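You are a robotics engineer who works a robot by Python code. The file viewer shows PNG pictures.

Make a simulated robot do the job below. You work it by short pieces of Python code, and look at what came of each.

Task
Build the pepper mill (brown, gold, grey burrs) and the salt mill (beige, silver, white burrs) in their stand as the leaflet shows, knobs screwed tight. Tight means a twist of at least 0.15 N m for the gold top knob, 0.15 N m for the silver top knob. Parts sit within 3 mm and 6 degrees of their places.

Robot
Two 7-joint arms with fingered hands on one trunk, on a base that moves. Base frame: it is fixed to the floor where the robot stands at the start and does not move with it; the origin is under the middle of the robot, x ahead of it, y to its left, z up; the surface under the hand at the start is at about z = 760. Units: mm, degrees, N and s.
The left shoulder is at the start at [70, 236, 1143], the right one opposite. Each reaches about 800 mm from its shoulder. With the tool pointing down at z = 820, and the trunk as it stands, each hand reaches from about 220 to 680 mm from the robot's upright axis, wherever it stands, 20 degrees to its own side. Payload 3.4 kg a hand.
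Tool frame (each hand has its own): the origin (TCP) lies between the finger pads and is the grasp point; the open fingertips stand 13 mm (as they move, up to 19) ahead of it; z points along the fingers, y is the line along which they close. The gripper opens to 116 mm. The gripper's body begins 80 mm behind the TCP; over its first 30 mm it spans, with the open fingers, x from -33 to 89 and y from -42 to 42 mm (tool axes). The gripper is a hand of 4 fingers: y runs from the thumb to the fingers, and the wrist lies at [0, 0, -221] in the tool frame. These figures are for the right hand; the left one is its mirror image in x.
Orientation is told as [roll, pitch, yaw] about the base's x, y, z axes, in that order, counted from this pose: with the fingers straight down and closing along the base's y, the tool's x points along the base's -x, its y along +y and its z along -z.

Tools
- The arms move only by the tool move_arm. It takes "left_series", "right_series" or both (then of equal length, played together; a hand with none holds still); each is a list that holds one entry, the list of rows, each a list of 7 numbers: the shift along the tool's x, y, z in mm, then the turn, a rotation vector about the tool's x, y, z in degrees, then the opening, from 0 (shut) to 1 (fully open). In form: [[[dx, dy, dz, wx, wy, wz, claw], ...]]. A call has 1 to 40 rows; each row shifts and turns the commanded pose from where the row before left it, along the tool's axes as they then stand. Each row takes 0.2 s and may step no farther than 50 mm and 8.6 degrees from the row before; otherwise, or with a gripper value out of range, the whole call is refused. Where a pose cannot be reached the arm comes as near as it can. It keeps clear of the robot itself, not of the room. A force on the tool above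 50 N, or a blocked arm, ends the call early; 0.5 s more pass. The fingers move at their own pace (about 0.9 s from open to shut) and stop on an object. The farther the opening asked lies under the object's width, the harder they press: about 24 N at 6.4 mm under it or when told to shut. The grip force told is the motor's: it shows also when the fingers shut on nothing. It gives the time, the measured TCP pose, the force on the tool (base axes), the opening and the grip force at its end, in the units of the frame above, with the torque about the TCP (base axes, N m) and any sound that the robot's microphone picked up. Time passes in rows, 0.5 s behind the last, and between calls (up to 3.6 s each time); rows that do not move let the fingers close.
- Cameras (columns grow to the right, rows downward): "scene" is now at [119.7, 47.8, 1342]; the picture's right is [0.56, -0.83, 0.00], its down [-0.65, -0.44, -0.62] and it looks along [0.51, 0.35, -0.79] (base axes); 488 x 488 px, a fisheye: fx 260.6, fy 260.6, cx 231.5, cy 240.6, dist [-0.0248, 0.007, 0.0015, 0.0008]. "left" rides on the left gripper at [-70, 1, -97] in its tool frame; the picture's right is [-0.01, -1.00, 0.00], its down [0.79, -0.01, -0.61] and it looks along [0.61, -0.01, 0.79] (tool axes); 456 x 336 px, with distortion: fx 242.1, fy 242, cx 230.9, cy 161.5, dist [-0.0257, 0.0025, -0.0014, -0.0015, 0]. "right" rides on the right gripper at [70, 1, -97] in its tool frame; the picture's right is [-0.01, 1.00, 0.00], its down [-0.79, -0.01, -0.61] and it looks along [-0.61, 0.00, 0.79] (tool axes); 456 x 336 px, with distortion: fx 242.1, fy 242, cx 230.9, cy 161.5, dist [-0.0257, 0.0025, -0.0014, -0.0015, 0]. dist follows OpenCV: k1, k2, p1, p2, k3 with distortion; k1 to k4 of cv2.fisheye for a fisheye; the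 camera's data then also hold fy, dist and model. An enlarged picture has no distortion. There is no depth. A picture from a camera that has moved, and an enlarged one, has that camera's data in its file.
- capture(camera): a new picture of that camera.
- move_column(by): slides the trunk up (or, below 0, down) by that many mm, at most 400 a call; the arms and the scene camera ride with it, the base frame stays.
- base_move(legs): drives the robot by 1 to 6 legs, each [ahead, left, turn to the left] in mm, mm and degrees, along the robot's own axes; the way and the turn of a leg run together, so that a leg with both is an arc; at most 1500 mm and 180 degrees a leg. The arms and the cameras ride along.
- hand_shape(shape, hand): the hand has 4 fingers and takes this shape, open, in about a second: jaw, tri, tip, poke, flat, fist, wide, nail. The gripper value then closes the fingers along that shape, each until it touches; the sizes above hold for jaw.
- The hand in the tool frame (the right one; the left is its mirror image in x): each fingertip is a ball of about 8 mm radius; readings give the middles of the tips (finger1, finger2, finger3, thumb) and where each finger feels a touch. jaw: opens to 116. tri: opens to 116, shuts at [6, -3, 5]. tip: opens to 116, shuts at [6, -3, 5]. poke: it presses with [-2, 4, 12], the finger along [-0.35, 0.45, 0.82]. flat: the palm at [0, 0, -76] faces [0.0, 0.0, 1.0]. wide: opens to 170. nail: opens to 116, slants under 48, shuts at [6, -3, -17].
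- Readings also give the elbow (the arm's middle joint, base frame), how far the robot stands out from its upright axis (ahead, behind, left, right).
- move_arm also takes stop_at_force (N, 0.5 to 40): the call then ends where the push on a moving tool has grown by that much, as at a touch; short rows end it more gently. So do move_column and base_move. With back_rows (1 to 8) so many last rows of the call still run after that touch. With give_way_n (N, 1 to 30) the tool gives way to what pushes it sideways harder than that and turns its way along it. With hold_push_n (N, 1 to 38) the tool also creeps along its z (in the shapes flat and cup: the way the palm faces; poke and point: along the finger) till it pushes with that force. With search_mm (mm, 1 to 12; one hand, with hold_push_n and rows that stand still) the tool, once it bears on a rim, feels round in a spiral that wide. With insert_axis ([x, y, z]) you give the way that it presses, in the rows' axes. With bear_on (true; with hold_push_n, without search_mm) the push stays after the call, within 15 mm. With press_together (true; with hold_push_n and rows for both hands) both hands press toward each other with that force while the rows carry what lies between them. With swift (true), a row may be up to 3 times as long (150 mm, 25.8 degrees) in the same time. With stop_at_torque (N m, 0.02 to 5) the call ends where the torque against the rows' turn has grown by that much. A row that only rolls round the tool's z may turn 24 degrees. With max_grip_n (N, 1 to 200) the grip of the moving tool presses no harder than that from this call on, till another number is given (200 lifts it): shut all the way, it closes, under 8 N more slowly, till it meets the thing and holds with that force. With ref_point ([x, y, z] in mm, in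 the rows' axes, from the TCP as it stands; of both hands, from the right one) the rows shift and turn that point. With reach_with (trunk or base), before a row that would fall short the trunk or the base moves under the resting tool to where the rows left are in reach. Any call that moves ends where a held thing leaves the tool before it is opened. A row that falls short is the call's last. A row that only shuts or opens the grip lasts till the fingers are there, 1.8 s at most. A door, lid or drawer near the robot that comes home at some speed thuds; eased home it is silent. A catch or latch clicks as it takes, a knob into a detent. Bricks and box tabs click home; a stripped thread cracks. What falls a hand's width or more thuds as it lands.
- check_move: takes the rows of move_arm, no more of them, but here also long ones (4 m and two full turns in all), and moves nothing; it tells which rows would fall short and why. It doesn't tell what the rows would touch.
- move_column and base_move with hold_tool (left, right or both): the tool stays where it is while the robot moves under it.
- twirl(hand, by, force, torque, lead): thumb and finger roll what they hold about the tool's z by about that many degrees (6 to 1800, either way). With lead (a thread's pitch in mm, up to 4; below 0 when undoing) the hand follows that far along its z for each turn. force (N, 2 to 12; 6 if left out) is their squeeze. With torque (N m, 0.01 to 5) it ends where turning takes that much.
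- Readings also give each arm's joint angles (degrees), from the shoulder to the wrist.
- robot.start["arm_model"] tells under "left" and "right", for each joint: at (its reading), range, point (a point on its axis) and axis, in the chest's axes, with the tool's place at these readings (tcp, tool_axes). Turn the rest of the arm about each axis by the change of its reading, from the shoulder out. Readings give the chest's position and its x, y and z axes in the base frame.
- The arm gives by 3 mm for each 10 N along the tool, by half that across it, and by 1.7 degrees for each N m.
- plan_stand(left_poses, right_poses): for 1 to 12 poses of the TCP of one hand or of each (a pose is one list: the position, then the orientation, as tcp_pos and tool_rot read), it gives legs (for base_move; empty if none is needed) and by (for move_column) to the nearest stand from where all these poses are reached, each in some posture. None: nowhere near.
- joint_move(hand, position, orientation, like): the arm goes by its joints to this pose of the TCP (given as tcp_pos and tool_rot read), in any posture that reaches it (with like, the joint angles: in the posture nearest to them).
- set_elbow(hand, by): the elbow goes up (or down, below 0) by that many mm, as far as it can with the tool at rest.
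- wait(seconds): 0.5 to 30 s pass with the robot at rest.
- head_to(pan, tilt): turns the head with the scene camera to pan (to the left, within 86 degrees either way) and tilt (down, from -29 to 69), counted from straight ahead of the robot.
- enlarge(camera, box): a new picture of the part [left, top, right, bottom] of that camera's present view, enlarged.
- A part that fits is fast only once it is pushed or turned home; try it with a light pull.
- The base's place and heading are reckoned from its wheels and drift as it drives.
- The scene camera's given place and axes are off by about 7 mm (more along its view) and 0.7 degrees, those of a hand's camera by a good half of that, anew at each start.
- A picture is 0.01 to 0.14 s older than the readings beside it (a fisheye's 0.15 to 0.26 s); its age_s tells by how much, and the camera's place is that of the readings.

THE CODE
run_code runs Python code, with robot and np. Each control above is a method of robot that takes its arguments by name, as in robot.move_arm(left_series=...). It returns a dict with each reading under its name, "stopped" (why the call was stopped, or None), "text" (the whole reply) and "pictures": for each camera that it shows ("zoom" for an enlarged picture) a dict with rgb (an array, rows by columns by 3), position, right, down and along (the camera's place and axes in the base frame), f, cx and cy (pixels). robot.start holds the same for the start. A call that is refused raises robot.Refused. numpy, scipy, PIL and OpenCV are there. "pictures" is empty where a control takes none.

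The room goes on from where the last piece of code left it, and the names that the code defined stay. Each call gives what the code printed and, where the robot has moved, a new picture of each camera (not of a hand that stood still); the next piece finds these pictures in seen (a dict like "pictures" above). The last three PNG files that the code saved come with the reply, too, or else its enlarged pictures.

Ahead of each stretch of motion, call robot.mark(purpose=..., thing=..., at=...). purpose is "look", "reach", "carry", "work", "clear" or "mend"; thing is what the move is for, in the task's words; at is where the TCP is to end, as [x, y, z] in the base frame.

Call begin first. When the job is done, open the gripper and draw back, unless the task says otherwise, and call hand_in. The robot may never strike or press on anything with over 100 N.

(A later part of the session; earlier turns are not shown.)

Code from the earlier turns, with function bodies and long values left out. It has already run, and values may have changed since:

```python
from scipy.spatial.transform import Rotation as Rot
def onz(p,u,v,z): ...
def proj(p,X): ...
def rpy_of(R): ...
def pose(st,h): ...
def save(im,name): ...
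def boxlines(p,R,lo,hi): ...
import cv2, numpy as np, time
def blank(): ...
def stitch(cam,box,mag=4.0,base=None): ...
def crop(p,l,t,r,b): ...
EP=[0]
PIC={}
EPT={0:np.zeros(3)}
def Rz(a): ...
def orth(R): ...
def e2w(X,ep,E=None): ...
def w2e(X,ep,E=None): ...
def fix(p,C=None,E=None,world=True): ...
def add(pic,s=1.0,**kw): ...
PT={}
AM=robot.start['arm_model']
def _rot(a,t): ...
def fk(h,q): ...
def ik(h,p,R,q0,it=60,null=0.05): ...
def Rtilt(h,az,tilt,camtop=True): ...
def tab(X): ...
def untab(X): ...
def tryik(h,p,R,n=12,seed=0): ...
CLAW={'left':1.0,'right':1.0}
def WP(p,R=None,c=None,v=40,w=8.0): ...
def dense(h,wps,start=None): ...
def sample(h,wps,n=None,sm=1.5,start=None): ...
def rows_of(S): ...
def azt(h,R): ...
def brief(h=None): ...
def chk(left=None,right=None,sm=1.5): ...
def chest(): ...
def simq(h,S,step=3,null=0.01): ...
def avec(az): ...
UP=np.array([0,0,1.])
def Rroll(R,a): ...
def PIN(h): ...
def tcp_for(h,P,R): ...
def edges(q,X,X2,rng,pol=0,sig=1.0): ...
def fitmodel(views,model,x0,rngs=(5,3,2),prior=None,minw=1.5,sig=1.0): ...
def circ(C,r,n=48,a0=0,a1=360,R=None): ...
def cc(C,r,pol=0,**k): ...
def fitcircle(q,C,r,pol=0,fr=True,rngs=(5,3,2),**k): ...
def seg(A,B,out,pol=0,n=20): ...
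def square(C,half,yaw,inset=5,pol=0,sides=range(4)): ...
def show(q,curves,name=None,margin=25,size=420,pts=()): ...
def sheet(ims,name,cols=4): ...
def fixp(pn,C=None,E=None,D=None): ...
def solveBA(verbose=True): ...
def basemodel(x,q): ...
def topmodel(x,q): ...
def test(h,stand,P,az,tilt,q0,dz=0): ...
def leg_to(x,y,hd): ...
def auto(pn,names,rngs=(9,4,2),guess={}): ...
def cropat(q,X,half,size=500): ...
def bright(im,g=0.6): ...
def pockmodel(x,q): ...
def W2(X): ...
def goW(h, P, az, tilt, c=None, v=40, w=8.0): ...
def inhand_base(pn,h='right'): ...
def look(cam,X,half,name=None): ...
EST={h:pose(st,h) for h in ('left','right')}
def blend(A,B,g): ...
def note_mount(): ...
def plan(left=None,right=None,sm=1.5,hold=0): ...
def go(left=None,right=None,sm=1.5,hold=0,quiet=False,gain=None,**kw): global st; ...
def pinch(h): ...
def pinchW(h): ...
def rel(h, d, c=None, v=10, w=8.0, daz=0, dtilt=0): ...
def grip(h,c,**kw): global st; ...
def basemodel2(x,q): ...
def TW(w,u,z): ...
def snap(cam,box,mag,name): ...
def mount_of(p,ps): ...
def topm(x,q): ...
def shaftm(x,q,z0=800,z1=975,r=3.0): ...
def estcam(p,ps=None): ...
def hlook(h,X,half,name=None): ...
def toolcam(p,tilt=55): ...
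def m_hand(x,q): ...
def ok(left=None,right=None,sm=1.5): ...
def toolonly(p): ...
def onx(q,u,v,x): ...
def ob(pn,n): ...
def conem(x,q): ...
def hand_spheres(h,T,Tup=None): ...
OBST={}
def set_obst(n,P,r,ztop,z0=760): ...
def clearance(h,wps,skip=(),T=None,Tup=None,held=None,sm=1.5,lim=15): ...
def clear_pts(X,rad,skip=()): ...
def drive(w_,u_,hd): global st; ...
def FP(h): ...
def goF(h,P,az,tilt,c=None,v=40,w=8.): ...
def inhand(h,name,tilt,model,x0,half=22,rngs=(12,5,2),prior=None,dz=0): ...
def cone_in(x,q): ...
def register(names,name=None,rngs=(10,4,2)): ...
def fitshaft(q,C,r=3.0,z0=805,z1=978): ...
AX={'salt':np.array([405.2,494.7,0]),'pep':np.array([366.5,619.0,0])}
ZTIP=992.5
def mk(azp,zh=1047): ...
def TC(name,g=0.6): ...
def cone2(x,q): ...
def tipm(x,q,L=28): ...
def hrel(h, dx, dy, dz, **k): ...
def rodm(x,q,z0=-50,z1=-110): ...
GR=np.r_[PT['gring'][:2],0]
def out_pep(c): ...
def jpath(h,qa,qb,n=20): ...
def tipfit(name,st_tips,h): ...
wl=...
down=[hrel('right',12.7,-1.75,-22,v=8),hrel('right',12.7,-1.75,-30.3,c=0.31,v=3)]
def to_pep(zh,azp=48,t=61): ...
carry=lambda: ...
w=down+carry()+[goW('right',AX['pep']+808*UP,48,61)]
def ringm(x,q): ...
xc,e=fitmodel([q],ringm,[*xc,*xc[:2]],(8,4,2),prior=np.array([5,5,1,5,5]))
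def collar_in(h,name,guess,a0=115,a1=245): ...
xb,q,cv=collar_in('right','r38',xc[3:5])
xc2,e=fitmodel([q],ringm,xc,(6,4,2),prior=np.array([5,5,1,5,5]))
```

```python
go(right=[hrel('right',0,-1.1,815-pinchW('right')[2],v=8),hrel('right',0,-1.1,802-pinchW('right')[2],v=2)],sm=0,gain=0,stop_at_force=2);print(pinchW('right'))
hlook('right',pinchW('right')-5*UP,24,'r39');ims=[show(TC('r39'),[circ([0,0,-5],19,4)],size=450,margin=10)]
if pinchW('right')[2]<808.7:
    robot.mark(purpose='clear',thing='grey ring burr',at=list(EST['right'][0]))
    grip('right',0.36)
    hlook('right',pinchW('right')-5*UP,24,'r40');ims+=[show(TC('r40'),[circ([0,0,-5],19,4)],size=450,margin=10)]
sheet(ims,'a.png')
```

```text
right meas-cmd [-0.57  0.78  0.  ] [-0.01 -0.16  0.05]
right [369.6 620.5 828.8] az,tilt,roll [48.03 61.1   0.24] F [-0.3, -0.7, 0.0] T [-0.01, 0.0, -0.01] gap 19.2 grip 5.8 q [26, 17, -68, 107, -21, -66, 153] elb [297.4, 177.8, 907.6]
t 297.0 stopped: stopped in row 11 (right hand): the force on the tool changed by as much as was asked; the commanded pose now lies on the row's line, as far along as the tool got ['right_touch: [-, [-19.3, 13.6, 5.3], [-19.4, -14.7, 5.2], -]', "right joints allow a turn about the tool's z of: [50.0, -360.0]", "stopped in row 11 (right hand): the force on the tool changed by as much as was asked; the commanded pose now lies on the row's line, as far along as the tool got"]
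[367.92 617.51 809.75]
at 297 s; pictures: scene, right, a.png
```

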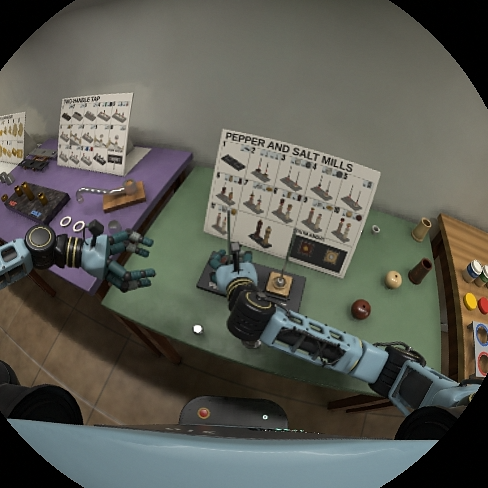

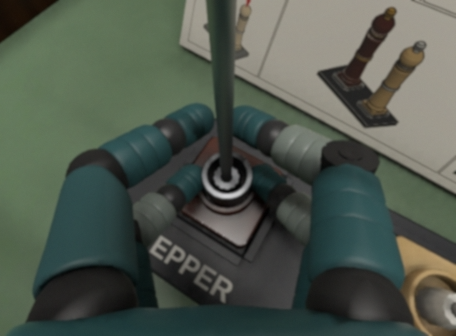

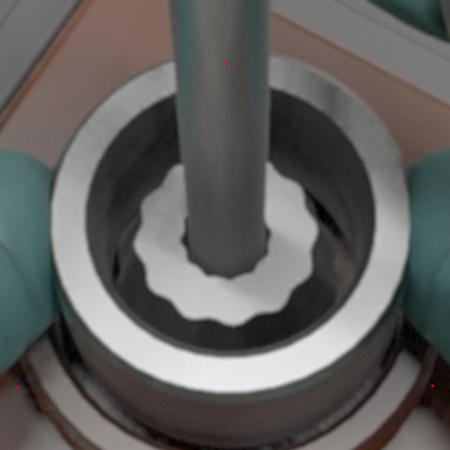

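```python
q=TC('r39');zc=798.0-pinchW('right')[2]
xc2,e=fitmodel([q],lambda x,q:[cc(x,11.1,0,a0=35,a1=325)],xc[:3],(10,4,2),prior=np.array([5,5,.5]));print('ring top',xc2,e)
xs,e=fitmodel([q],lambda x,q:[cc(x,7.0,0,a0=50,a1=310)],[3,-0.3,zc+8],(12,5,3),prior=np.array([5,5,.5]),sig=1.5);print('cone top',xs,e)
m=lambda x,q:[cc(x,r,0,a0=a,a1=a+45,n=16) for r in (15.65,17.8) for a in (110,205)]
xb,e=fitmodel([q],m,[*xs[:2],zc],(10,4,2),prior=np.array([5,5,.5]));print('collar',xb,e)
save(show(q,[circ(xc2,11.1),circ(xs,7),circ(xb,15.65),circ([xc2[0]-.6,xc2[1],xc2[2]-15.5],14.3,a0=110,a1=250)],size=600,margin=40),'a.png')
```

```text
ring top [ 0.99 -0.51  5.58] (0.2703082552788233, 1.0)
cone top [ 0.4  -0.17  2.61] (1.1156138728038958, 0.4791666666666667)
collar [ 1.13 -0.14 -9.36] (0.16550844905004006, 0.96875)
at 297 s; pictures: a.png
```

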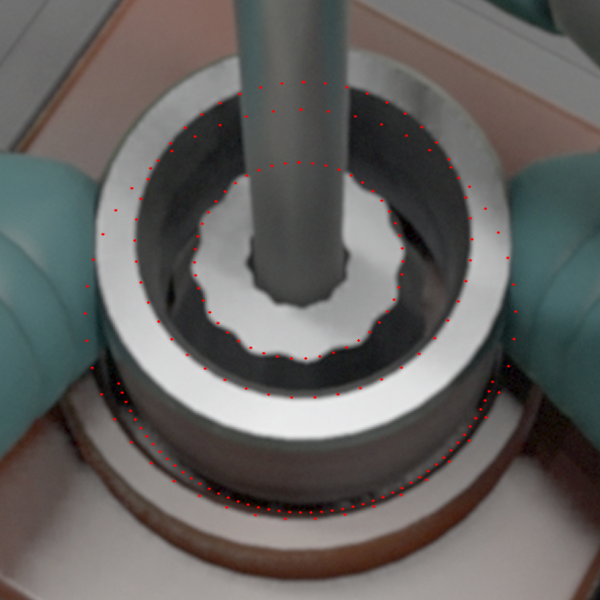

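```python
robot.mark(purpose='clear',thing='grey ring burr',at=list(EST['right'][0]))
grip('right',0.36)
hlook('right',pinchW('right')-5*UP,24,'r40');ims=[show(TC('r40'),[circ([0,0,-5],19,4)],size=450,margin=10)]
a=look('left',AX['pep']+800*UP,28);ims.append(cv2.resize(bright(a['rgb'])[:,60:396],(450,450)))
sheet(ims,'a.png')
WR=np.r_[PT['wring'][:2],0]
for azr in (42,50):
    w=out_pep(0.33)+[goW('right',TW(260,290,845),60,61),goW('right',TW(400,220,835),azr,61),goW('right',WR-12*avec(azr)+798*UP,azr,61,0.33,v=25)]
    clearance('right',w+[goW('right',WR+771*UP,azr,61)],lim=25);ok(right=w+[goW('right',WR+771*UP,azr,61)])
```

```text
right [369.5 620.5 829. ] az,tilt,roll [48.14 61.1   0.19] F [0.2, 0.7, 0.9] T [-0.03, 0.03, 0.02] gap 42.4 grip 0.0 q [26, 17, -68, 107, -21, -66, 153] elb [297.4, 177.8, 907.6]
t 297.9 stopped: None ["right joints allow a turn about the tool's z of: [50.0, -360.0]"]
[[19.6, 27.8, 4.0], [-19.3, 29.3, 5.0], [-19.1, -28.6, 4.7], [18.9, -29.1, 4.1]]
right clearance {'table': (3.0, 23.0), 'wring': (4.7, 23.0), 'pepcone': (9.2, 0.0), 'spring1': (10.4, 23.0), 'pepbase': (11.7, 0.0), 'pepshaft': (12.9, 2.5), 'saltshaft': (19.8, 6.25), 'stand': (20.7, 0.0)} of 23
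23 rows: every row is in reach
right clearance {'table': (3.0, 23.0), 'wring': (4.4, 23.0), 'pepcone': (9.2, 0.0), 'pepbase': (11.7, 0.0), 'pepshaft': (12.9, 2.5), 'blow': (14.5, 23.0), 'spring1': (16.4, 23.0), 'saltshaft': (19.8, 6.25), 'stand': (20.7, 0.0)} of 23
23 rows: every row is in reach
at 298 s; pictures: scene, right, a.png
```

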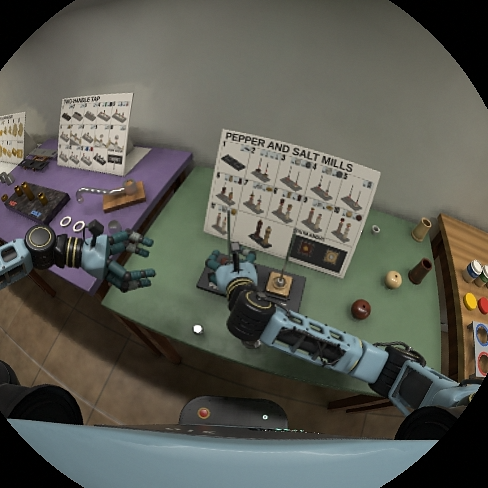

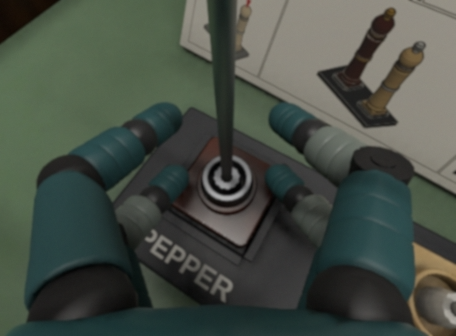

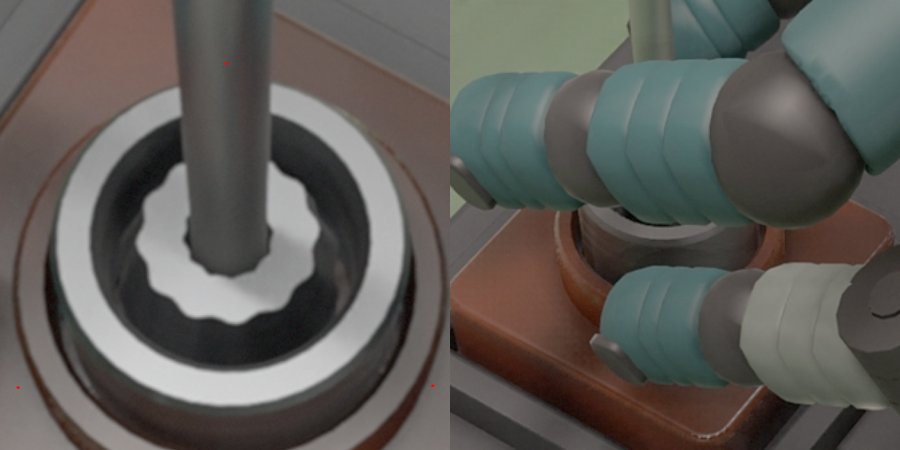

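```python
set_obst('pepcone',AX['pep'],15,806)
azr=46
w=out_pep(0.33)+[goW('right',TW(260,290,845),60,61),goW('right',TW(400,220,835),azr,61),goW('right',WR-10*avec(azr)+796*UP,azr,61,0.33,v=25)]
robot.mark(purpose='reach',thing='white ring burr',at=list(W2(WR)+790*UP))
go(right=w)
def locate(h,P,r,name,pol=1,half=25,a0=0,a1=360):
    """top circle of a standing part, in the hand's level frame"""
    hlook(h,P,half,name);q=TC(name);az=azt(h,EST[h][1])[0]+EPT[EP[0]][2];c0=(np.asarray(P)-pinchW(h))@Rz(az);best=None
    m=lambda x,q:[cc(x[:3],x[3],pol,a0=a0,a1=a1)]
    for dx in (0,-2,2,-4,4):
        for dy in (0,-2,2,-4,4):
            X=m([c0[0]+dx,c0[1]+dy,c0[2],r],q)[0];sc=np.minimum(edges(q,X[0],X[1],7,pol)[2],15).mean()
            if best is None or sc>best[0]: best=(sc,dx,dy)
    x,e=fitmodel([q],m,[c0[0]+best[1],c0[1]+best[2],c0[2],r],(12,5,2),prior=np.array([9,9,.01,.3]));print('expected',c0,'found',x,e)
    return x,e,show(q,m(x,q),size=450,margin=80)
x,e,im=locate('right',WR+776.3*UP,11.1,'r41');save(im,'a.png')
```

```text
right meas-cmd [-0.51  0.97 -2.74] [ 0.    0.   -0.07]
right [767.7 322.1 812.3] az,tilt,roll [46. 61.  0.] F [-0.4, -0.1, 0.4] T [-0.01, 0.01, 0.01] gap 38.5 grip 0.0 q [28, 46, -25, 62, 87, -27, 48] elb [358.1, 60.7, 980.4]
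t 304.4 stopped: None ["right joints allow a turn about the tool's z of: [120.0, -220.0]"]
expected [  9.83  -0.52 -18.33] found [ 10.66  -0.91 -18.33  11.09] (0.5040123286120519, 0.6875)
at 304 s; pictures: scene, right, a.png
```

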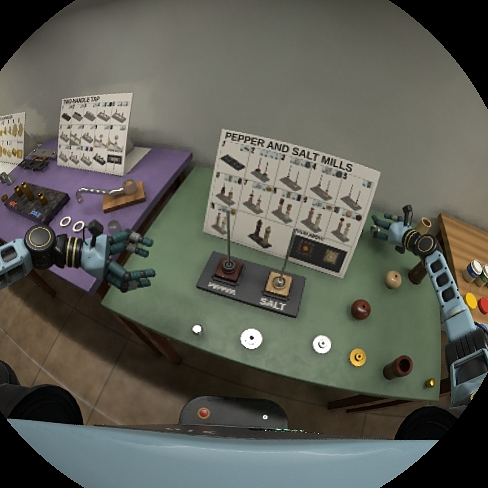

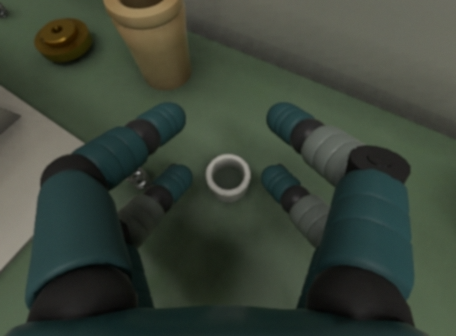

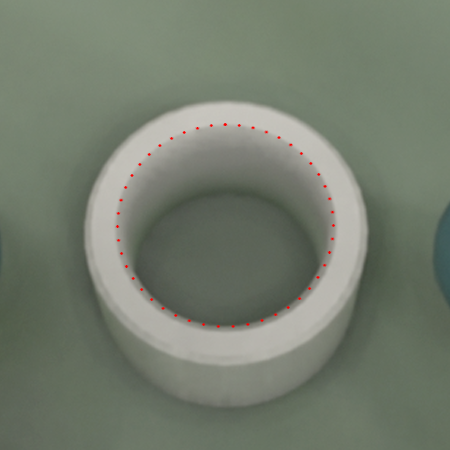

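```python
dz=771.5-pinchW('right')[2]
down=[hrel('right',x[0]-0.3,x[1],dz+7,v=8),hrel('right',x[0]-0.3,x[1],dz,c=0.31,v=3)]
AZS=62
def to_salt(zh,t=61,az=AZS): return [goW('right',TW(330,290,950),60,t,v=40),goW('right',TW(255,450,zh+6),68,t),goW('right',AX['salt']+(zh+7)*UP,az,t,v=25),goW('right',AX['salt']+zh*UP,az,t,v=8)]
carry=lambda:[rel('right',45*UP-10*avec(azr),v=18),goW('right',TW(420,225,880),50,61,v=35)]+to_salt(1018)
w=down+carry()+[goW('right',AX['salt']+808*UP,AZS,61)]
clearance('right',w,T=20,Tup=13,held=[(-3,15)],skip=('saltshaft','wring','saltcone','table','saltbase'),lim=25)
if ok(right=w):
    go(right=down,sm=0.5,quiet=True)
    grip('right',0.12,max_grip_n=6);del OBST['wring']
    robot.mark(purpose='carry',thing='white ring burr',at=list(W2(AX['salt'])+825*UP))
    go(right=carry())
    hlook('right',pinchW('right')-8*UP,24,'r42');q=TC('r42',0.9)
    xc,e=fitmodel([q],lambda x,q:[cc(x,11.1,0)],[0.5,-0.6,4.8],(14,6,3),prior=np.array([5,5,1.]));xc,e=fitmodel([q],ringm,[*xc,*xc[:2]],(8,4,2),prior=np.array([5,5,1,5,5]));print('ring',xc,e)
    save(show(q,ringm(xc,q)+[circ([0,0,ZTIP-pinchW('right')[2]],2.08)],size=600,margin=60),'a.png')
```

```text
right clearance {'stand': (9.0, 31.0), 'spring1': (17.6, 5.0), 'blow': (22.8, 5.0)} of 31
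31 rows: right hand would fall short: row 24 (row 24: joint 4 at its end (1 is at the shoulder); short by 7.0 mm and 1.0 degrees; another posture of the arm reaches the last pose; with reach_with the robot looks for a place from which the rows are in reach)
at 304 s; pictures: scene
```

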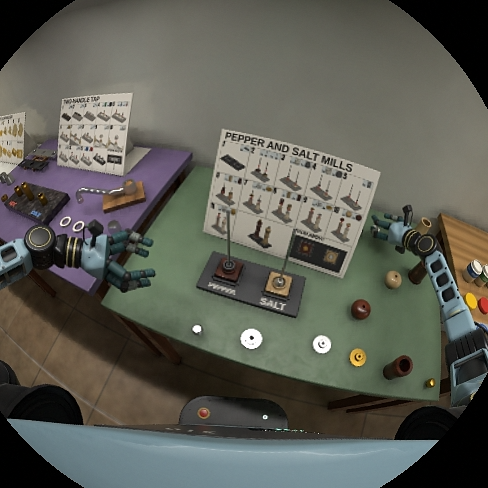

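```python
AZS=82
def to_salt(zh,t=61,az=AZS): return [goW('right',TW(330,290,950),64,t,v=40),goW('right',TW(250,440,zh+6),az,t),goW('right',AX['salt']+(zh+7)*UP,az,t,v=25),goW('right',AX['salt']+zh*UP,az,t,v=8)]
w=down+carry()+[goW('right',AX['salt']+808*UP,AZS,61)]
clearance('right',w,T=20,Tup=13,held=[(-3,15)],skip=('saltshaft','wring','saltcone','table','saltbase'),lim=25)
if ok(right=w):
    go(right=down,sm=0.5,quiet=True)
    grip('right',0.12,max_grip_n=6);del OBST['wring']
    robot.mark(purpose='carry',thing='white ring burr',at=list(W2(AX['salt'])+825*UP))
    go(right=carry())
    hlook('right',pinchW('right')-8*UP,24,'r42');q=TC('r42',0.9)
    xc,e=fitmodel([q],lambda x,q:[cc(x,11.1,0)],[0.5,-0.6,4.8],(14,6,3),prior=np.array([5,5,1.]));xc,e=fitmodel([q],ringm,[*xc,*xc[:2]],(8,4,2),prior=np.array([5,5,1,5,5]));print('ring',xc,e)
    save(show(q,ringm(xc,q)+[circ([0,0,ZTIP-pinchW('right')[2]],2.08)],size=600,margin=60),'a.png')
```

```text
right clearance {'stand': (9.0, 31.0), 'spring1': (17.6, 5.0), 'blow': (22.7, 5.0)} of 31
31 rows: every row is in reach
right [776.3 329.  789.4] az,tilt,roll [46. 61.  0.] F [-0.4, 0.6, -0.7] T [0.0, 0.0, 0.0] gap 18.5 grip 6.0 q [31, 40, -23, 53, 91, -28, 37] elb [361.8, 85.1, 970.0]
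t 311.2 stopped: None ['right_touch: [-, [-19.5, 12.5, 3.3], [-17.5, -15.1, 5.0], -]', "right joints allow a turn about the tool's z of: [130.0, -210.0]"]
[[19.4, 10.6, 1.8], [-19.4, 19.6, 4.2], [-18.9, -20.2, 4.0], [19.0, -12.2, 2.8]]
right meas-cmd [-1.96  0.58 -0.94] [0.01 0.05 0.02]
right [ 403.1  498.7 1036.1] az,tilt,roll [82.11 61.   -0.05] F [0.5, -0.4, 0.1] T [0.03, -0.02, 0.02] gap 18.6 grip 6.3 q [-44, 115, 42, 138, 56, -18, 138] elb [378.8, 11.9, 1220.9]
t 316.2 stopped: None ['right_touch: [-, [-19.7, 13.6, 3.8], [-17.8, -14.0, 5.0], -]', "right joints allow a turn about the tool's z of: [40.0, -360.0]"]
ring [-2.75  0.14  8.93 -2.67 -0.02] (0.2274878420101129, 0.9285714285714286)
at 316 s; pictures: scene, right, a.png
```

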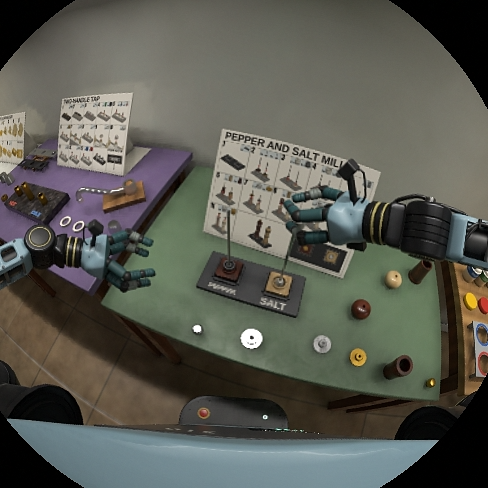

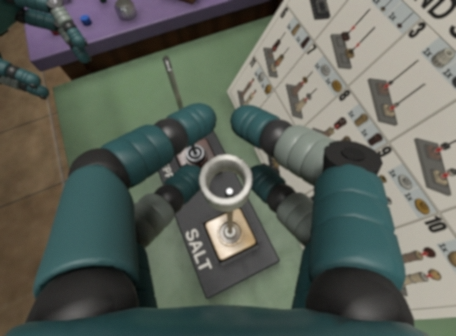

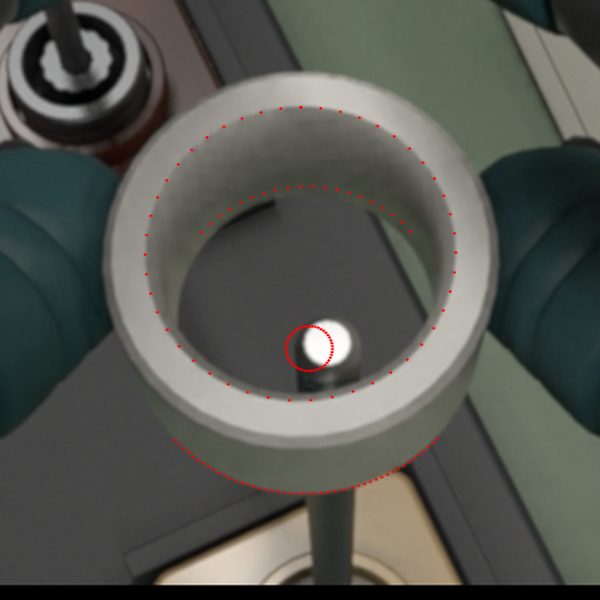

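```python
st=robot.set_elbow(hand='right',by=-200);brief('right')
go(right=[hrel('right',3.1,-1.6,-18,v=8),hrel('right',3.1,-1.6,845-pinchW('right')[2],v=25)],gain=0)
xb,q,cv=collar_in('right','r43',xc[3:5]);q=TC('r43',0.9)
xc2,e=fitmodel([q],ringm,xc,(6,4,2),prior=np.array([5,5,1,5,5]));print('ring',xc2,e)
save(show(q,ringm(xc2,q)+cv,size=600,margin=60),'a.png')
```

```text
right [ 403.6  498.3 1035.7] az,tilt,roll [81.93 61.   -0.1 ] F [0.0, -0.5, 1.1] T [-0.03, -0.02, -0.03] gap 18.6 grip 5.9 q [-65, 109, 64, 138, 62, -26, 126] elb [384.1, 1.0, 1181.9]
t 317.3 stopped: None ['right_touch: [-, [-19.0, 13.4, 4.2], [-18.6, -14.3, 5.1], -]', 'right hand out of reach, approached as far as the arm can: row 1']
!! off target
right meas-cmd [ 2.81 -0.36 74.86] [0.12 0.15 0.17]
right [408.9 500.9 938.9] az,tilt,roll [82.36 61.1  -0.19] F [0.3, 0.0, 0.2] T [-0.01, 0.0, 0.03] gap 18.6 grip 6.3 q [-68, 118, 44, 132, 5, -17, 174] elb [400.0, 32.4, 1182.8]
t 319.1 stopped: None ['right_touch: [-, [-19.6, 12.7, 4.0], [-17.2, -13.7, 5.7], -]', 'right hand out of reach, approached as far as the arm can: row 7 (row 7: joint 1, 7 at its end (1 is at the shoulder); short by 19.0 mm and 0.0 degrees)', "right joints allow a turn about the tool's z of: [0.0, -360.0]"]
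collar [  -5.09    1.78 -121.85] (0.2812321831550796, 1.0)
ring [-2.68  0.09  8.89 -2.47  0.02] (0.3815705826410031, 0.9444444444444444)
at 319 s; pictures: scene, right, a.png
```

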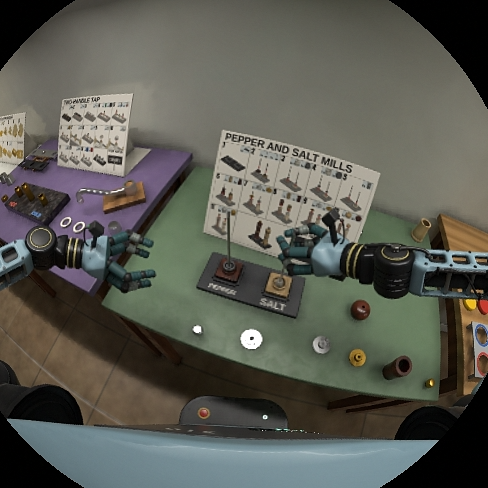

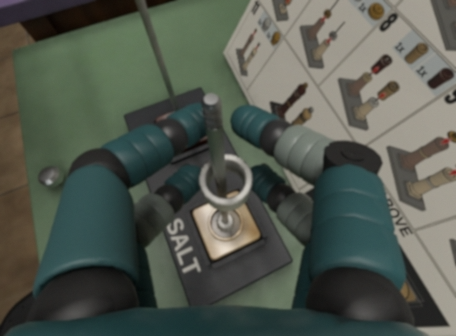

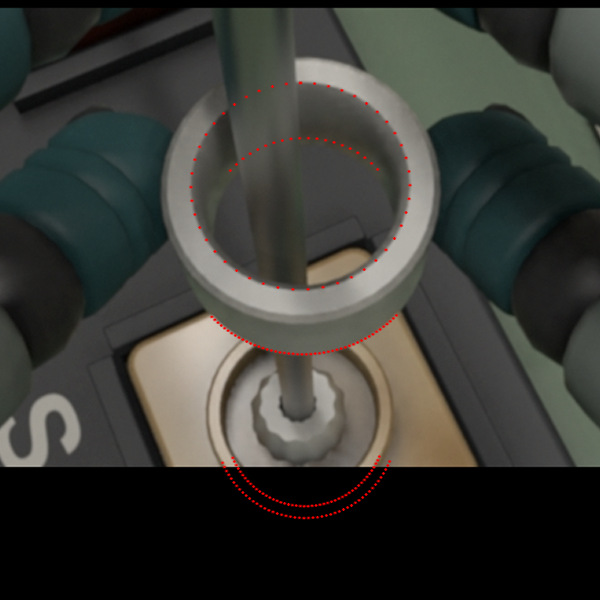

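```python
z0=pinchW('right')[2]
xs,e=fitmodel([q],lambda x,q:[cc(x,7.0,0,a0=50,a1=310)],onz(q,*proj(q,[0,2,806.5-z0])[0],806.5-z0),(14,6,3),prior=np.array([9,9,.1]),sig=1.5);print('cone top',xs,e)
xk,e=fitmodel([q],lambda x,q:[cc(x,r,0,a0=a,a1=a+50,n=16) for r in (15.65,17.8) for a in (55,255)],[*xs[:2],798-z0],(10,4,2),prior=np.array([9,9,.1]));print('collar',xk,e)
save(show(q,[circ(xs,7),circ(xk,15.65)],size=400,margin=30),'a.png')
d=xk[:2]-xc2[3:5];print(d,(AX['salt']-pinchW('right'))@Rz(82.3))
w=[hrel('right',d[0],d[1],14,v=5)]
print(robot.check_move(right_series=[rows_of(plan(right=w)['right'])])['text'])
```

```text
cone top [   0.6     4.4  -113.35] (2.2578452970763916, 0.3333333333333333)
collar [  -2.85    2.98 -121.85] (0.23188585120626282, 1.0)
[-0.38  2.96] [  -3.3     3.38 -919.85]
every row is in reach
right fingertips at the last pose, as now bent (base frame): [[416.0, 510.0, 969.0], [422.0, 493.0, 935.0], [384.0, 498.0, 935.0], [394.0, 514.0, 969.0]]
at 319 s; pictures: scene, a.png
```

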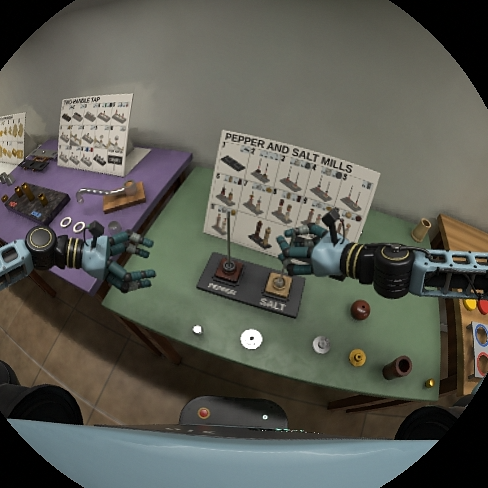

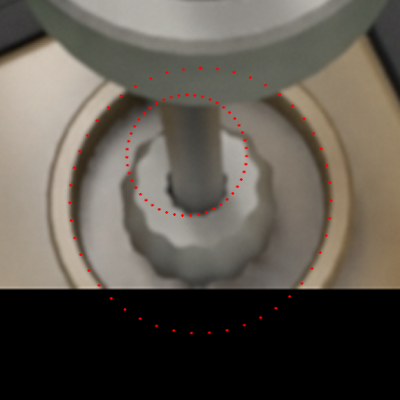

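```python
go(right=w,sm=1,gain=0.2)
def column(by,**kw):
    global st
    z0=st['chest position'][2];st=robot.move_column(by=by,**kw);dz=st['chest position'][2]-z0 if st['stopped'] else by
    for h in EST:
        if kw.get('hold_tool') in (h,'both'): EST[h]=blend(EST[h],pose(st,h),0.5)
        else: EST[h]=blend((EST[h][0]+dz*UP,EST[h][1]),pose(st,h),0.2)
    print('chest',st['chest position']);brief()
column(-100,hold_tool='left')
xb,q,cv=collar_in('right','r44',xc2[3:5]);q=TC('r44',0.9)
xc2,e=fitmodel([q],ringm,xc2,(6,4,2),prior=np.array([5,5,1,5,5]));print('ring',xc2,e,pinchW('right'))
save(show(q,ringm(xc2,q)+cv,size=600,margin=60),'a.png')
```

```text
right meas-cmd [-0.72 -0.62  0.5 ] [-0.01 -0.05 -0.09]
right [405.2 500.3 953.4] az,tilt,roll [82.24 61.1  -0.14] F [0.9, 0.3, -0.4] T [0.01, 0.01, 0.0] gap 18.6 grip 5.9 q [-61, 118, 42, 135, 10, -17, 172] elb [398.7, 32.2, 1192.9]
t 320.4 stopped: None ['right_touch: [-, [-19.0, 13.2, 3.4], [-18.2, -14.6, 5.6], -]', "right joints allow a turn about the tool's z of: [10.0, -360.0]"]
chest [-24.3, 320.5, 1045.6]
left [211.9 714.2 918.1] az,tilt,roll [-39.96  61.    -0.19] F [-0.9, 0.2, 0.6] T [-0.04, 0.0, -0.03] gap 57.5 grip 0.1 q [61, 96, -66, 124, 145, -47, 20] elb [-239.1, 791.8, 1058.3]
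right [404.5 499.  854. ] az,tilt,roll [82.34 61.1  -0.14] F [-0.3, 0.4, -0.3] T [0.02, 0.0, -0.03] gap 18.6 grip 5.8 q [-63, 118, 43, 134, 10, -17, 171] elb [398.8, 33.4, 1094.6]
t 322.7 stopped: None ['right_touch: [-, [-18.6, 12.7, 4.0], [-17.9, -15.1, 4.9], -]']
collar [ -1.51  -0.7  -37.26] (0.3238604565227939, 1.0)
ring [-2.64  0.1   8.71 -2.47  0.  ] (0.3409613700170187, 0.8130841121495327) [405.62 497.06 834.15]
at 323 s; pictures: scene, right, a.png
```

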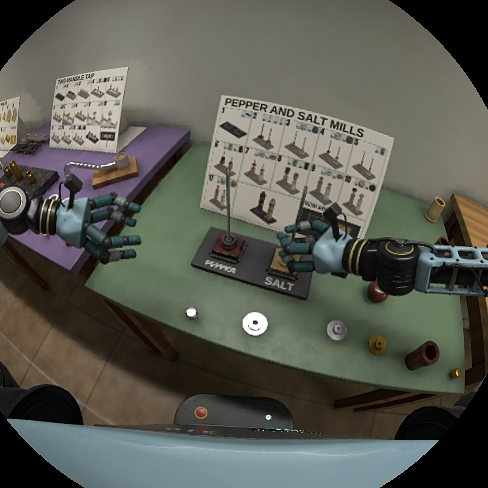

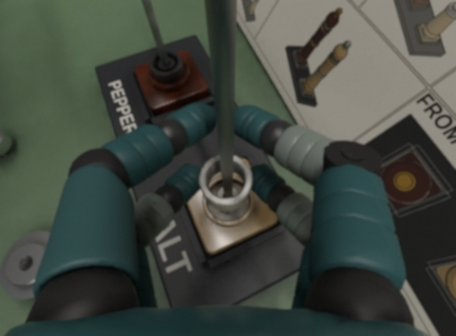

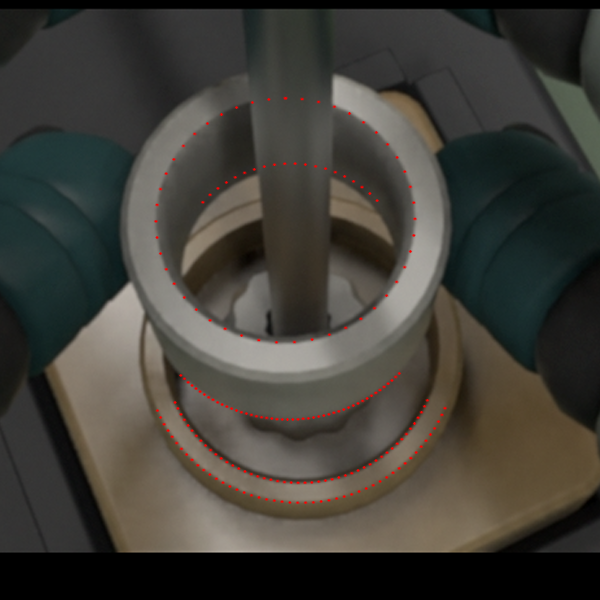

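```python
go(right=[hrel('right',1.2,-0.7,0,v=1)],sm=0.5,gain=0,quiet=True)
column(-31,hold_tool='left',stop_at_force=2);print(pinchW('right'))
hlook('right',pinchW('right')-5*UP,24,'r45');q=TC('r45',0.9)
m=lambda x,q:[cc(x,r,0,a0=115,a1=245) for r in (15.65,17.8)]
xb,e=fitmodel([q],m,[-2.6,0,-9.5],(10,4,2),prior=np.array([5,5,1]));print('collar',xb,e)
xc2,e=fitmodel([q],ringm,xc2,(6,4,2),prior=np.array([5,5,1,5,5]));print('ring',xc2,e)
save(show(q,ringm(xc2,q)+m(xb,q),size=600,margin=50),'a.png')
```

```text
chest [-25.6, 319.0, 1014.8]
left [211.7 714.3 918.1] az,tilt,roll [-40.04  61.1   -0.14] F [-0.4, 0.1, -0.7] T [0.0, 0.02, 0.0] gap 57.5 grip 0.1 q [62, 97, -61, 124, 145, -50, 26] elb [-239.1, 786.2, 1029.4]
right [404.8 501.5 823.1] az,tilt,roll [82.11 61.1  -0.05] F [1.1, -0.4, 2.1] T [0.0, -0.01, 0.0] gap 18.6 grip 5.6 q [-63, 118, 43, 134, 10, -17, 172] elb [400.2, 32.7, 1063.1]
t 325.6 stopped: None ['right_touch: [-, [-20.2, 14.3, 5.4], [-18.5, -15.3, 4.3], -]']
[406.17 498.15 803.33]
collar [-2.45 -0.28 -7.09] (0.4160002950045689, 0.96875)
ring [-2.75  0.09  8.95 -1.65  0.11] (0.3300258686938489, 0.9514563106796117)
at 326 s; pictures: scene, right, a.png
```

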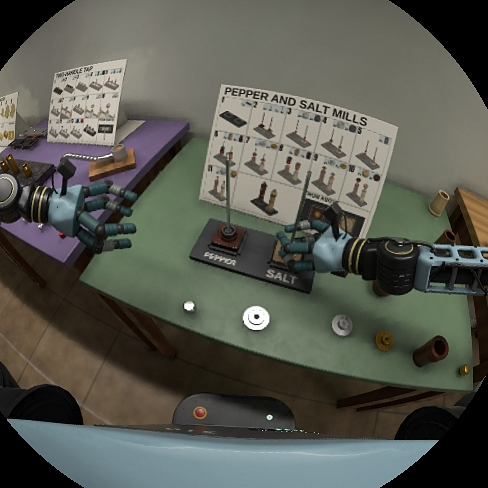

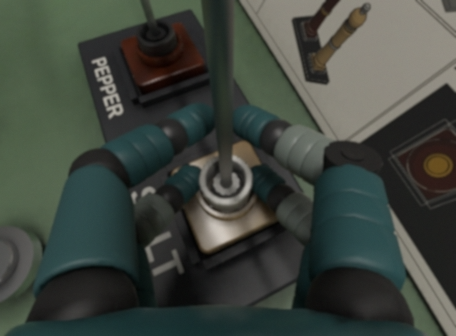

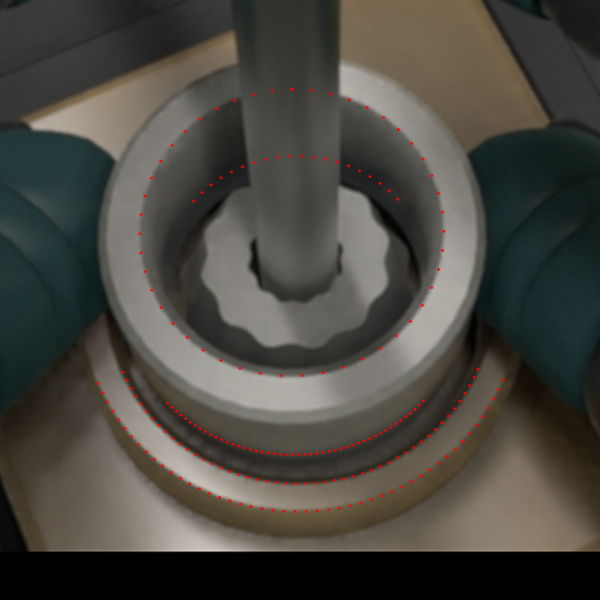

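```python
robot.mark(purpose='clear',thing='white ring burr',at=list(EST['right'][0]))
grip('right',0.36);set_obst('saltcone',AX['salt'],15,806)
hlook('right',pinchW('right')-5*UP,24,'r46');ims=[show(TC('r46',0.9),[circ([-2.5,0,-5],19,4)],size=450,margin=10)];sheet(ims,'a.png')
q=estcam(PIC['r41']);s2=fixp('s2')
SP1=(onz(s2,266,484,760)+onz(s2,260,463,778))/2;print(SP1,tab(SP1));SP1[2]=0;set_obst('spring1',SP1,6,780)
wret=[hrel('right',-15,0,22,v=12),hrel('right',-90,0,60,c=0.2,v=30)]
S=plan(right=wret);print(robot.check_move(right_series=[rows_of(S['right'])])['text'])
c_,Rc_=chest();qa=np.array(st['right_joint angles'])
for p_,R_,_ in S['right']: qa,e,pts=ik('right',Rc_.T@(p_-c_),Rc_.T@R_,qa,it=20,null=0)
print(qa,e)
for P_,az_ in ((SP1-40*avec(42)+850*UP,42),(TW(330,280,900),55)):
  Rt=Rtilt('right',az_-EPT[EP[0]][2],61);pt=tcp_for('right',W2(P_),Rt)
  for like in ([40,40,-40,70,60,-35,80],[20,40,-10,90,60,-40,80]):
    qb,e,pts=ik('right',Rc_.T@(pt-c_),Rc_.T@Rt,like,it=60,null=0.0);print(qb,e,tab(e2w(Rc_@pts[3]+c_,EP[0])));jpath('right',qa,qb)
```

```text
right [404.4 501.7 822.1] az,tilt,roll [82.14 61.   -0.15] F [-0.2, 0.7, 1.0] T [-0.03, -0.01, -0.01] gap 42.1 grip 0.0 q [-63, 118, 43, 134, 10, -17, 172] elb [399.9, 34.6, 1063.1]
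t 326.6 stopped: None ["right joints allow a turn about the tool's z of: [10.0, -360.0]"]
[[18.9, 27.8, 5.3], [-18.8, 28.0, 4.4], [-19.6, -30.2, 5.2], [19.4, -28.9, 5.5]]
[728.8  368.24 769.  ] [482.55 302.42 769.  ]
right hand would fall short: row 6, 7 (row 6: joint 4 at its end (1 is at the shoulder); short by 24.0 mm and 0.0 degrees; the last pose is in reach with the trunk moved by 100.0 mm; with reach_with the robot looks for a place from which the rows are in reach)
right fingertips at the last pose, as now bent (base frame): [[423.0, 422.0, 897.0], [421.0, 404.0, 864.0], [363.0, 412.0, 864.0], [366.0, 430.0, 898.0]]
[  3.16 116.9  -15.28 142.    30.9   -1.04 155.84] 50.21200265621045
[ 30.41  66.97 -24.9  102.6   56.52 -41.91 107.42] 3.348067082665664e-13 [ 18.5   49.56 925.54]
0.0 [217. 422. 890.] [77. 62.  2.]
0.2 [296. 382. 920.] [63. 68.  7.]
0.4 [357. 337. 933.] [52. 72.  8.]
0.6 [401. 300. 926.] [44. 71.  6.]
0.8 [432. 281. 902.] [41. 67.  3.]
1.0 [451. 288. 869.] [42. 61.  0.]
{'bhead': 91, 'yhead': 76, 'spring1': 74, 'saltshaft': 62, 'saltbase': 89, 'saltcone': 90, 'leaflet': 1, 'stand': 84, 'table': 82}
[ 21.94  50.88  -5.65 102.6   50.88 -54.17  95.36] 1.606421447273695e-13 [ 18.27  87.43 862.86]
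0.0 [217. 422. 890.] [77. 62.  2.]
0.2 [300. 391. 933.] [62. 71.  9.]
0.4 [365. 346. 956.] [51. 75. 11.]
0.6 [411. 303. 950.] [42. 75. 10.]
0.8 [439. 279. 918.] [38. 69.  6.]
1.0 [451. 288. 869.] [42. 61. -0.]
{'bhead': 91, 'yhead': 76, 'spring1': 74, 'saltshaft': 62, 'saltbase': 89, 'saltcone': 90, 'leaflet': -3, 'stand': 84, 'table': 82}
[ 27.54 110.3  -34.61 123.95 105.58 -14.73  86.14] 3.176113927308831e-13 [ -72.35    9.29 1095.66]
0.0 [217. 422. 890.] [77. 62.  2.]
0.2 [256. 392. 900.] [69. 63.  4.]
0.4 [286. 360. 907.] [62. 63.  4.]
0.6 [308. 329. 912.] [58. 62.  4.]
0.8 [324. 303. 915.] [55. 61.  2.]
1.0 [334. 283. 919.] [55. 61.  0.]
{'bhead': 91, 'saltshaft': 62, 'saltbase': 89, 'saltcone': 90, 'leaflet': 41, 'stand': 84}
[-10.04  61.15  27.62 123.95  75.91 -57.09  87.07] 1.624863578072718e-13 [-57.26  30.34 891.3 ]
0.0 [217. 422. 890.] [77. 62.  2.]
0.2 [265. 421. 923.] [68. 68.  7.]
0.4 [304. 400. 945.] [60. 70.  9.]
0.6 [330. 365. 951.] [54. 69.  8.]
0.8 [341. 324. 941.] [52. 65.  5.]
1.0 [334. 283. 919.] [55. 61. -0.]
{'bhead': 91, 'saltshaft': 59, 'saltbase': 89, 'saltcone': 90, 'leaflet': 27, 'stand': 84}
at 327 s; pictures: scene, right, a.png
```

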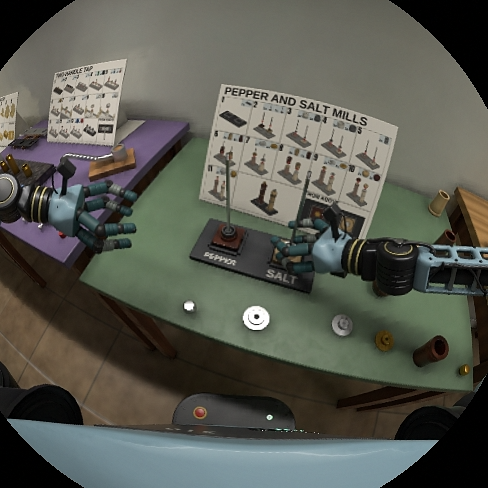

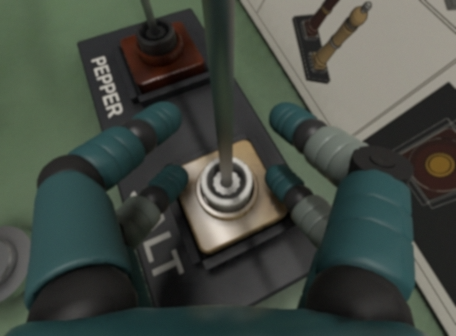

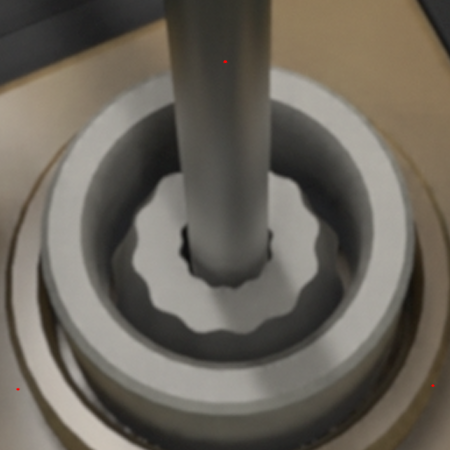

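```python
column(130,hold_tool='left')
wret=[hrel('right',-25,0,3,v=14,daz=4),hrel('right',-70,-8,5,c=0.25,v=25,daz=12)]
clearance('right',wret,lim=20)
if ok(right=wret):
    go(right=wret)
    c_,Rc_=chest();qa=np.array(st['right_joint angles'])
    for P_,az_ in ((TW(340,260,900),52),):
      Rt=Rtilt('right',az_-EPT[EP[0]][2],61);pt=tcp_for('right',W2(P_),Rt)
      for like in ([25,70,-35,115,70,-30,100],[5,60,-15,115,60,-35,100]):
        qb,e,pts=ik('right',Rc_.T@(pt-c_),Rc_.T@Rt,like,it=60,null=0.0);print(qb,e,tab(e2w(Rc_@pts[3]+c_,EP[0])));jpath('right',qa,qb)
```

```text
chest [-23.9, 320.6, 1145.6]
left [212.  713.4 915.8] az,tilt,roll [-39.96  61.2   -0.19] F [0.2, 0.4, -0.1] T [-0.03, -0.01, 0.02] gap 57.5 grip 0.1 q [52, 91, -75, 119, 148, -39, 3] elb [-216.2, 798.8, 1135.6]
right [405.6 502.5 953.6] az,tilt,roll [82.14 61.   -0.15] F [0.4, 0.6, 0.7] T [0.05, 0.01, -0.01] gap 42.1 grip 0.0 q [-63, 118, 43, 134, 10, -17, 172] elb [402.5, 34.3, 1192.5]
t 329.2 stopped: None []
right clearance {'saltshaft': (17.1, 2.75)} of 6
6 rows: every row is in reach
right meas-cmd [-0.06  0.58  0.88] [-0.16 -0.26 -0.15]
right [403.4 431.9 958.5] az,tilt,roll [93.97 60.9   0.1 ] F [-0.3, 0.2, 0.1] T [-0.01, 0.01, 0.02] gap 27.8 grip 0.0 q [-27, 116, 4, 134, 25, 10, 149] elb [358.2, -9.3, 1234.9]
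t 330.9 stopped: None ["right joints allow a turn about the tool's z of: [60.0, -360.0]"]
[ 35.1   96.73 -60.57 117.21  44.46  -5.32 130.27] 1.727110195276998e-13 [ -46.54    3.35 1157.44]
0.0 [188. 457. 959.] [94. 61.  0.]
0.2 [244. 406. 962.] [81. 61.  3.]
0.4 [284. 356. 962.] [70. 62.  4.]
0.6 [312. 313. 954.] [62. 63.  3.]
0.8 [331. 281. 939.] [56. 62.  2.]
1.0 [344. 263. 919.] [52. 61. -0.]
{'yhead': 99, 'saltshaft': 44, 'leaflet': 59}
[-39.49  73.55  25.   117.2   72.07 -21.33  89.23] 1.7144007904827883e-13 [ -76.94    4.44 1076.09]
0.0 [188. 457. 959.] [94. 61.  0.]
0.2 [242. 441. 972.] [83. 66.  4.]
0.4 [288. 409. 975.] [72. 68.  5.]
0.6 [322. 364. 966.] [63. 67.  5.]
0.8 [341. 314. 946.] [56. 65.  3.]
1.0 [344. 263. 919.] [52. 61. -0.]
{'yhead': 99, 'saltshaft': 40, 'leaflet': 37}
at 331 s; pictures: scene, right
```

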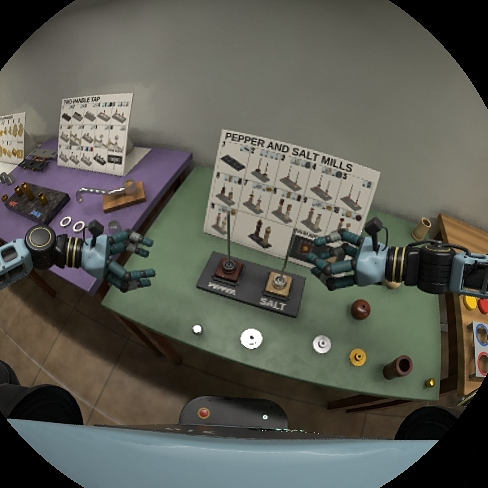

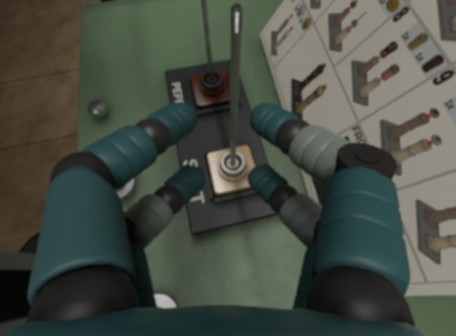

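```python
lib10='''
def family(h,P,R,seed,n=80):
    c_,Rc_=chest();p=Rc_.T@(P-c_);R=Rc_.T@R;q0,e,_=ik(h,p,R,seed,it=80,null=0.03);out=[]
    if e>1: return out
    rg=np.array(AM[h]['range'])
    for sg in (1,-1):
        q=q0.copy();prev=None
        for k in range(n):
            pp,RR,pts,axs=fk(h,q);J=np.vstack([np.cross(axs,pp-pts).T,200*axs.T]);v=np.linalg.svd(J)[2][-1]
            v=v*(sg*np.sign(v[2]+1e-9) if prev is None else np.sign(v@prev));prev=v
            out.append((q.copy(),Rc_@pts[3]+c_,min((q-rg[:,0]).min(),(rg[:,1]-q).min())))
            q,e,_=ik(h,p,R,q+4*v,it=4,null=0)
            if e>1 or (q<=rg[:,0]+2.01).any() or (q>=rg[:,1]-2.01).any(): break
    return out
def posture(h,wp,seed,zel,ref=None):
    F=family(h,wp['p'],wp['R'],seed)
    rg=np.array(AM[h]['range']);idx=[0,1,2,4,5,6]
    def cost(f):
        m=np.minimum(f[0]-rg[:,0],rg[:,1]-f[0])[idx].min()
        return abs(f[1][2]-zel)+4*max(0,22-m)+(300 if f[0][1]>85 or f[0][5]>0 else 0)+0.15*np.abs(f[0]-np.array(seed)).max()
    f=min(F,key=cost);print(h,'posture',f[0].round(),'elbow',tab(e2w(f[1],EP[0])).round());return f[0]
def jclear(h,qa,qb,T=None,held=None,skip=(),n=30,lim=60):
    c_,Rc_=chest();best={};tl=[]
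    for a in np.linspace(0,1,n+1):
        p,R,pts,_=fk(h,np.array(qa)*(1-a)+np.array(qb)*a);p=Rc_@p+c_;R=Rc_@R;pts=pts@Rc_.T+c_;H=hand_spheres(h,T or 8+58*CLAW[h]);X=p+H[:,:3]@R.T;rad=H[:,3]
        A=np.linspace(pts[3],pts[5],7);X=np.vstack([X,A]);rad=np.r_[rad,[60,50,45,45,45,45,45]]
        if held is not None: X=np.vstack([X]+[p+R@PIN(h)+[0,0,z] for z,r in held]);rad=np.r_[rad,[r for z,r in held]]
        for k,d in clear_pts(e2w(X,EP[0]),rad,skip).items():
            if d<best.get(k,(1e9,))[0]: best[k]=(d,a)
        tl.append(azt(h,R)[1:])
    tl=np.array(tl);print('joint path clearance',{k:(round(float(d)),round(float(a),2)) for k,(d,a) in best.items() if d<lim},'tilt',tl[:,0].min().round(),tl[:,0].max().round(),'roll',np.abs(tl[:,1]).max().round());return min(d for d,a in best.values())
def jgo(h,wp,q):
    global st
    st=robot.joint_move(hand=h,position=[float(v) for v in wp['p']],orientation=[float(v) for v in rpy_of(wp['R'])],like=[float(v) for v in q])
    m=pose(st,h);print('meas-cmd',m[0]-wp['p'],np.degrees(Rot.from_matrix(m[1]@wp['R'].T).as_rotvec()));EST[h]=blend((wp['p'],wp['R']),m,0.35);brief(h)
'''
exec(lib10)
for P_,az_ in ((TW(400,215,870),45),(TW(430,240,850),47),(TW(370,190,880),45)):
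    wp=goW('right',P_,az_,61);qb=posture('right',wp,[28,46,-25,80,70,-27,60],985);jclear('right',st['right_joint angles'],qb)
azr=50
clearance('right',[goW('right',TW(400,215,870),45,61,0.17),goW('right',SP1-10*avec(azr)+800*UP,azr,61,0.17),goW('right',SP1+769*UP,azr,61)],lim=40)
```

```text
right posture [ -8.  54.   9. 101.  68. -36.  74.] elbow [-62.  53. 983.]
joint path clearance {'blow': (56, 1.0), 'saltshaft': (44, 0.03), 'leaflet': (36, 0.5)} tilt 61.0 72.0 roll 13.0
right posture [  5.  54.  -5.  92.  71. -33.  71.] elbow [-28.  66. 983.]
joint path clearance {'saltshaft': (44, 0.0), 'leaflet': (33, 0.43)} tilt 61.0 72.0 roll 14.0
right posture [-20.  52.  22. 107.  73. -38.  70.] elbow [-95.  44. 984.]
joint path clearance {'blow': (54, 1.0), 'saltshaft': (41, 0.07), 'leaflet': (39, 0.43)} tilt 61.0 72.0 roll 12.0
right clearance {'table': (1.0, 14.0), 'spring1': (3.9, 14.0), 'yhead': (37.3, 14.0)} of 14
at 331 s; pictures: none, as the robot has not moved
```

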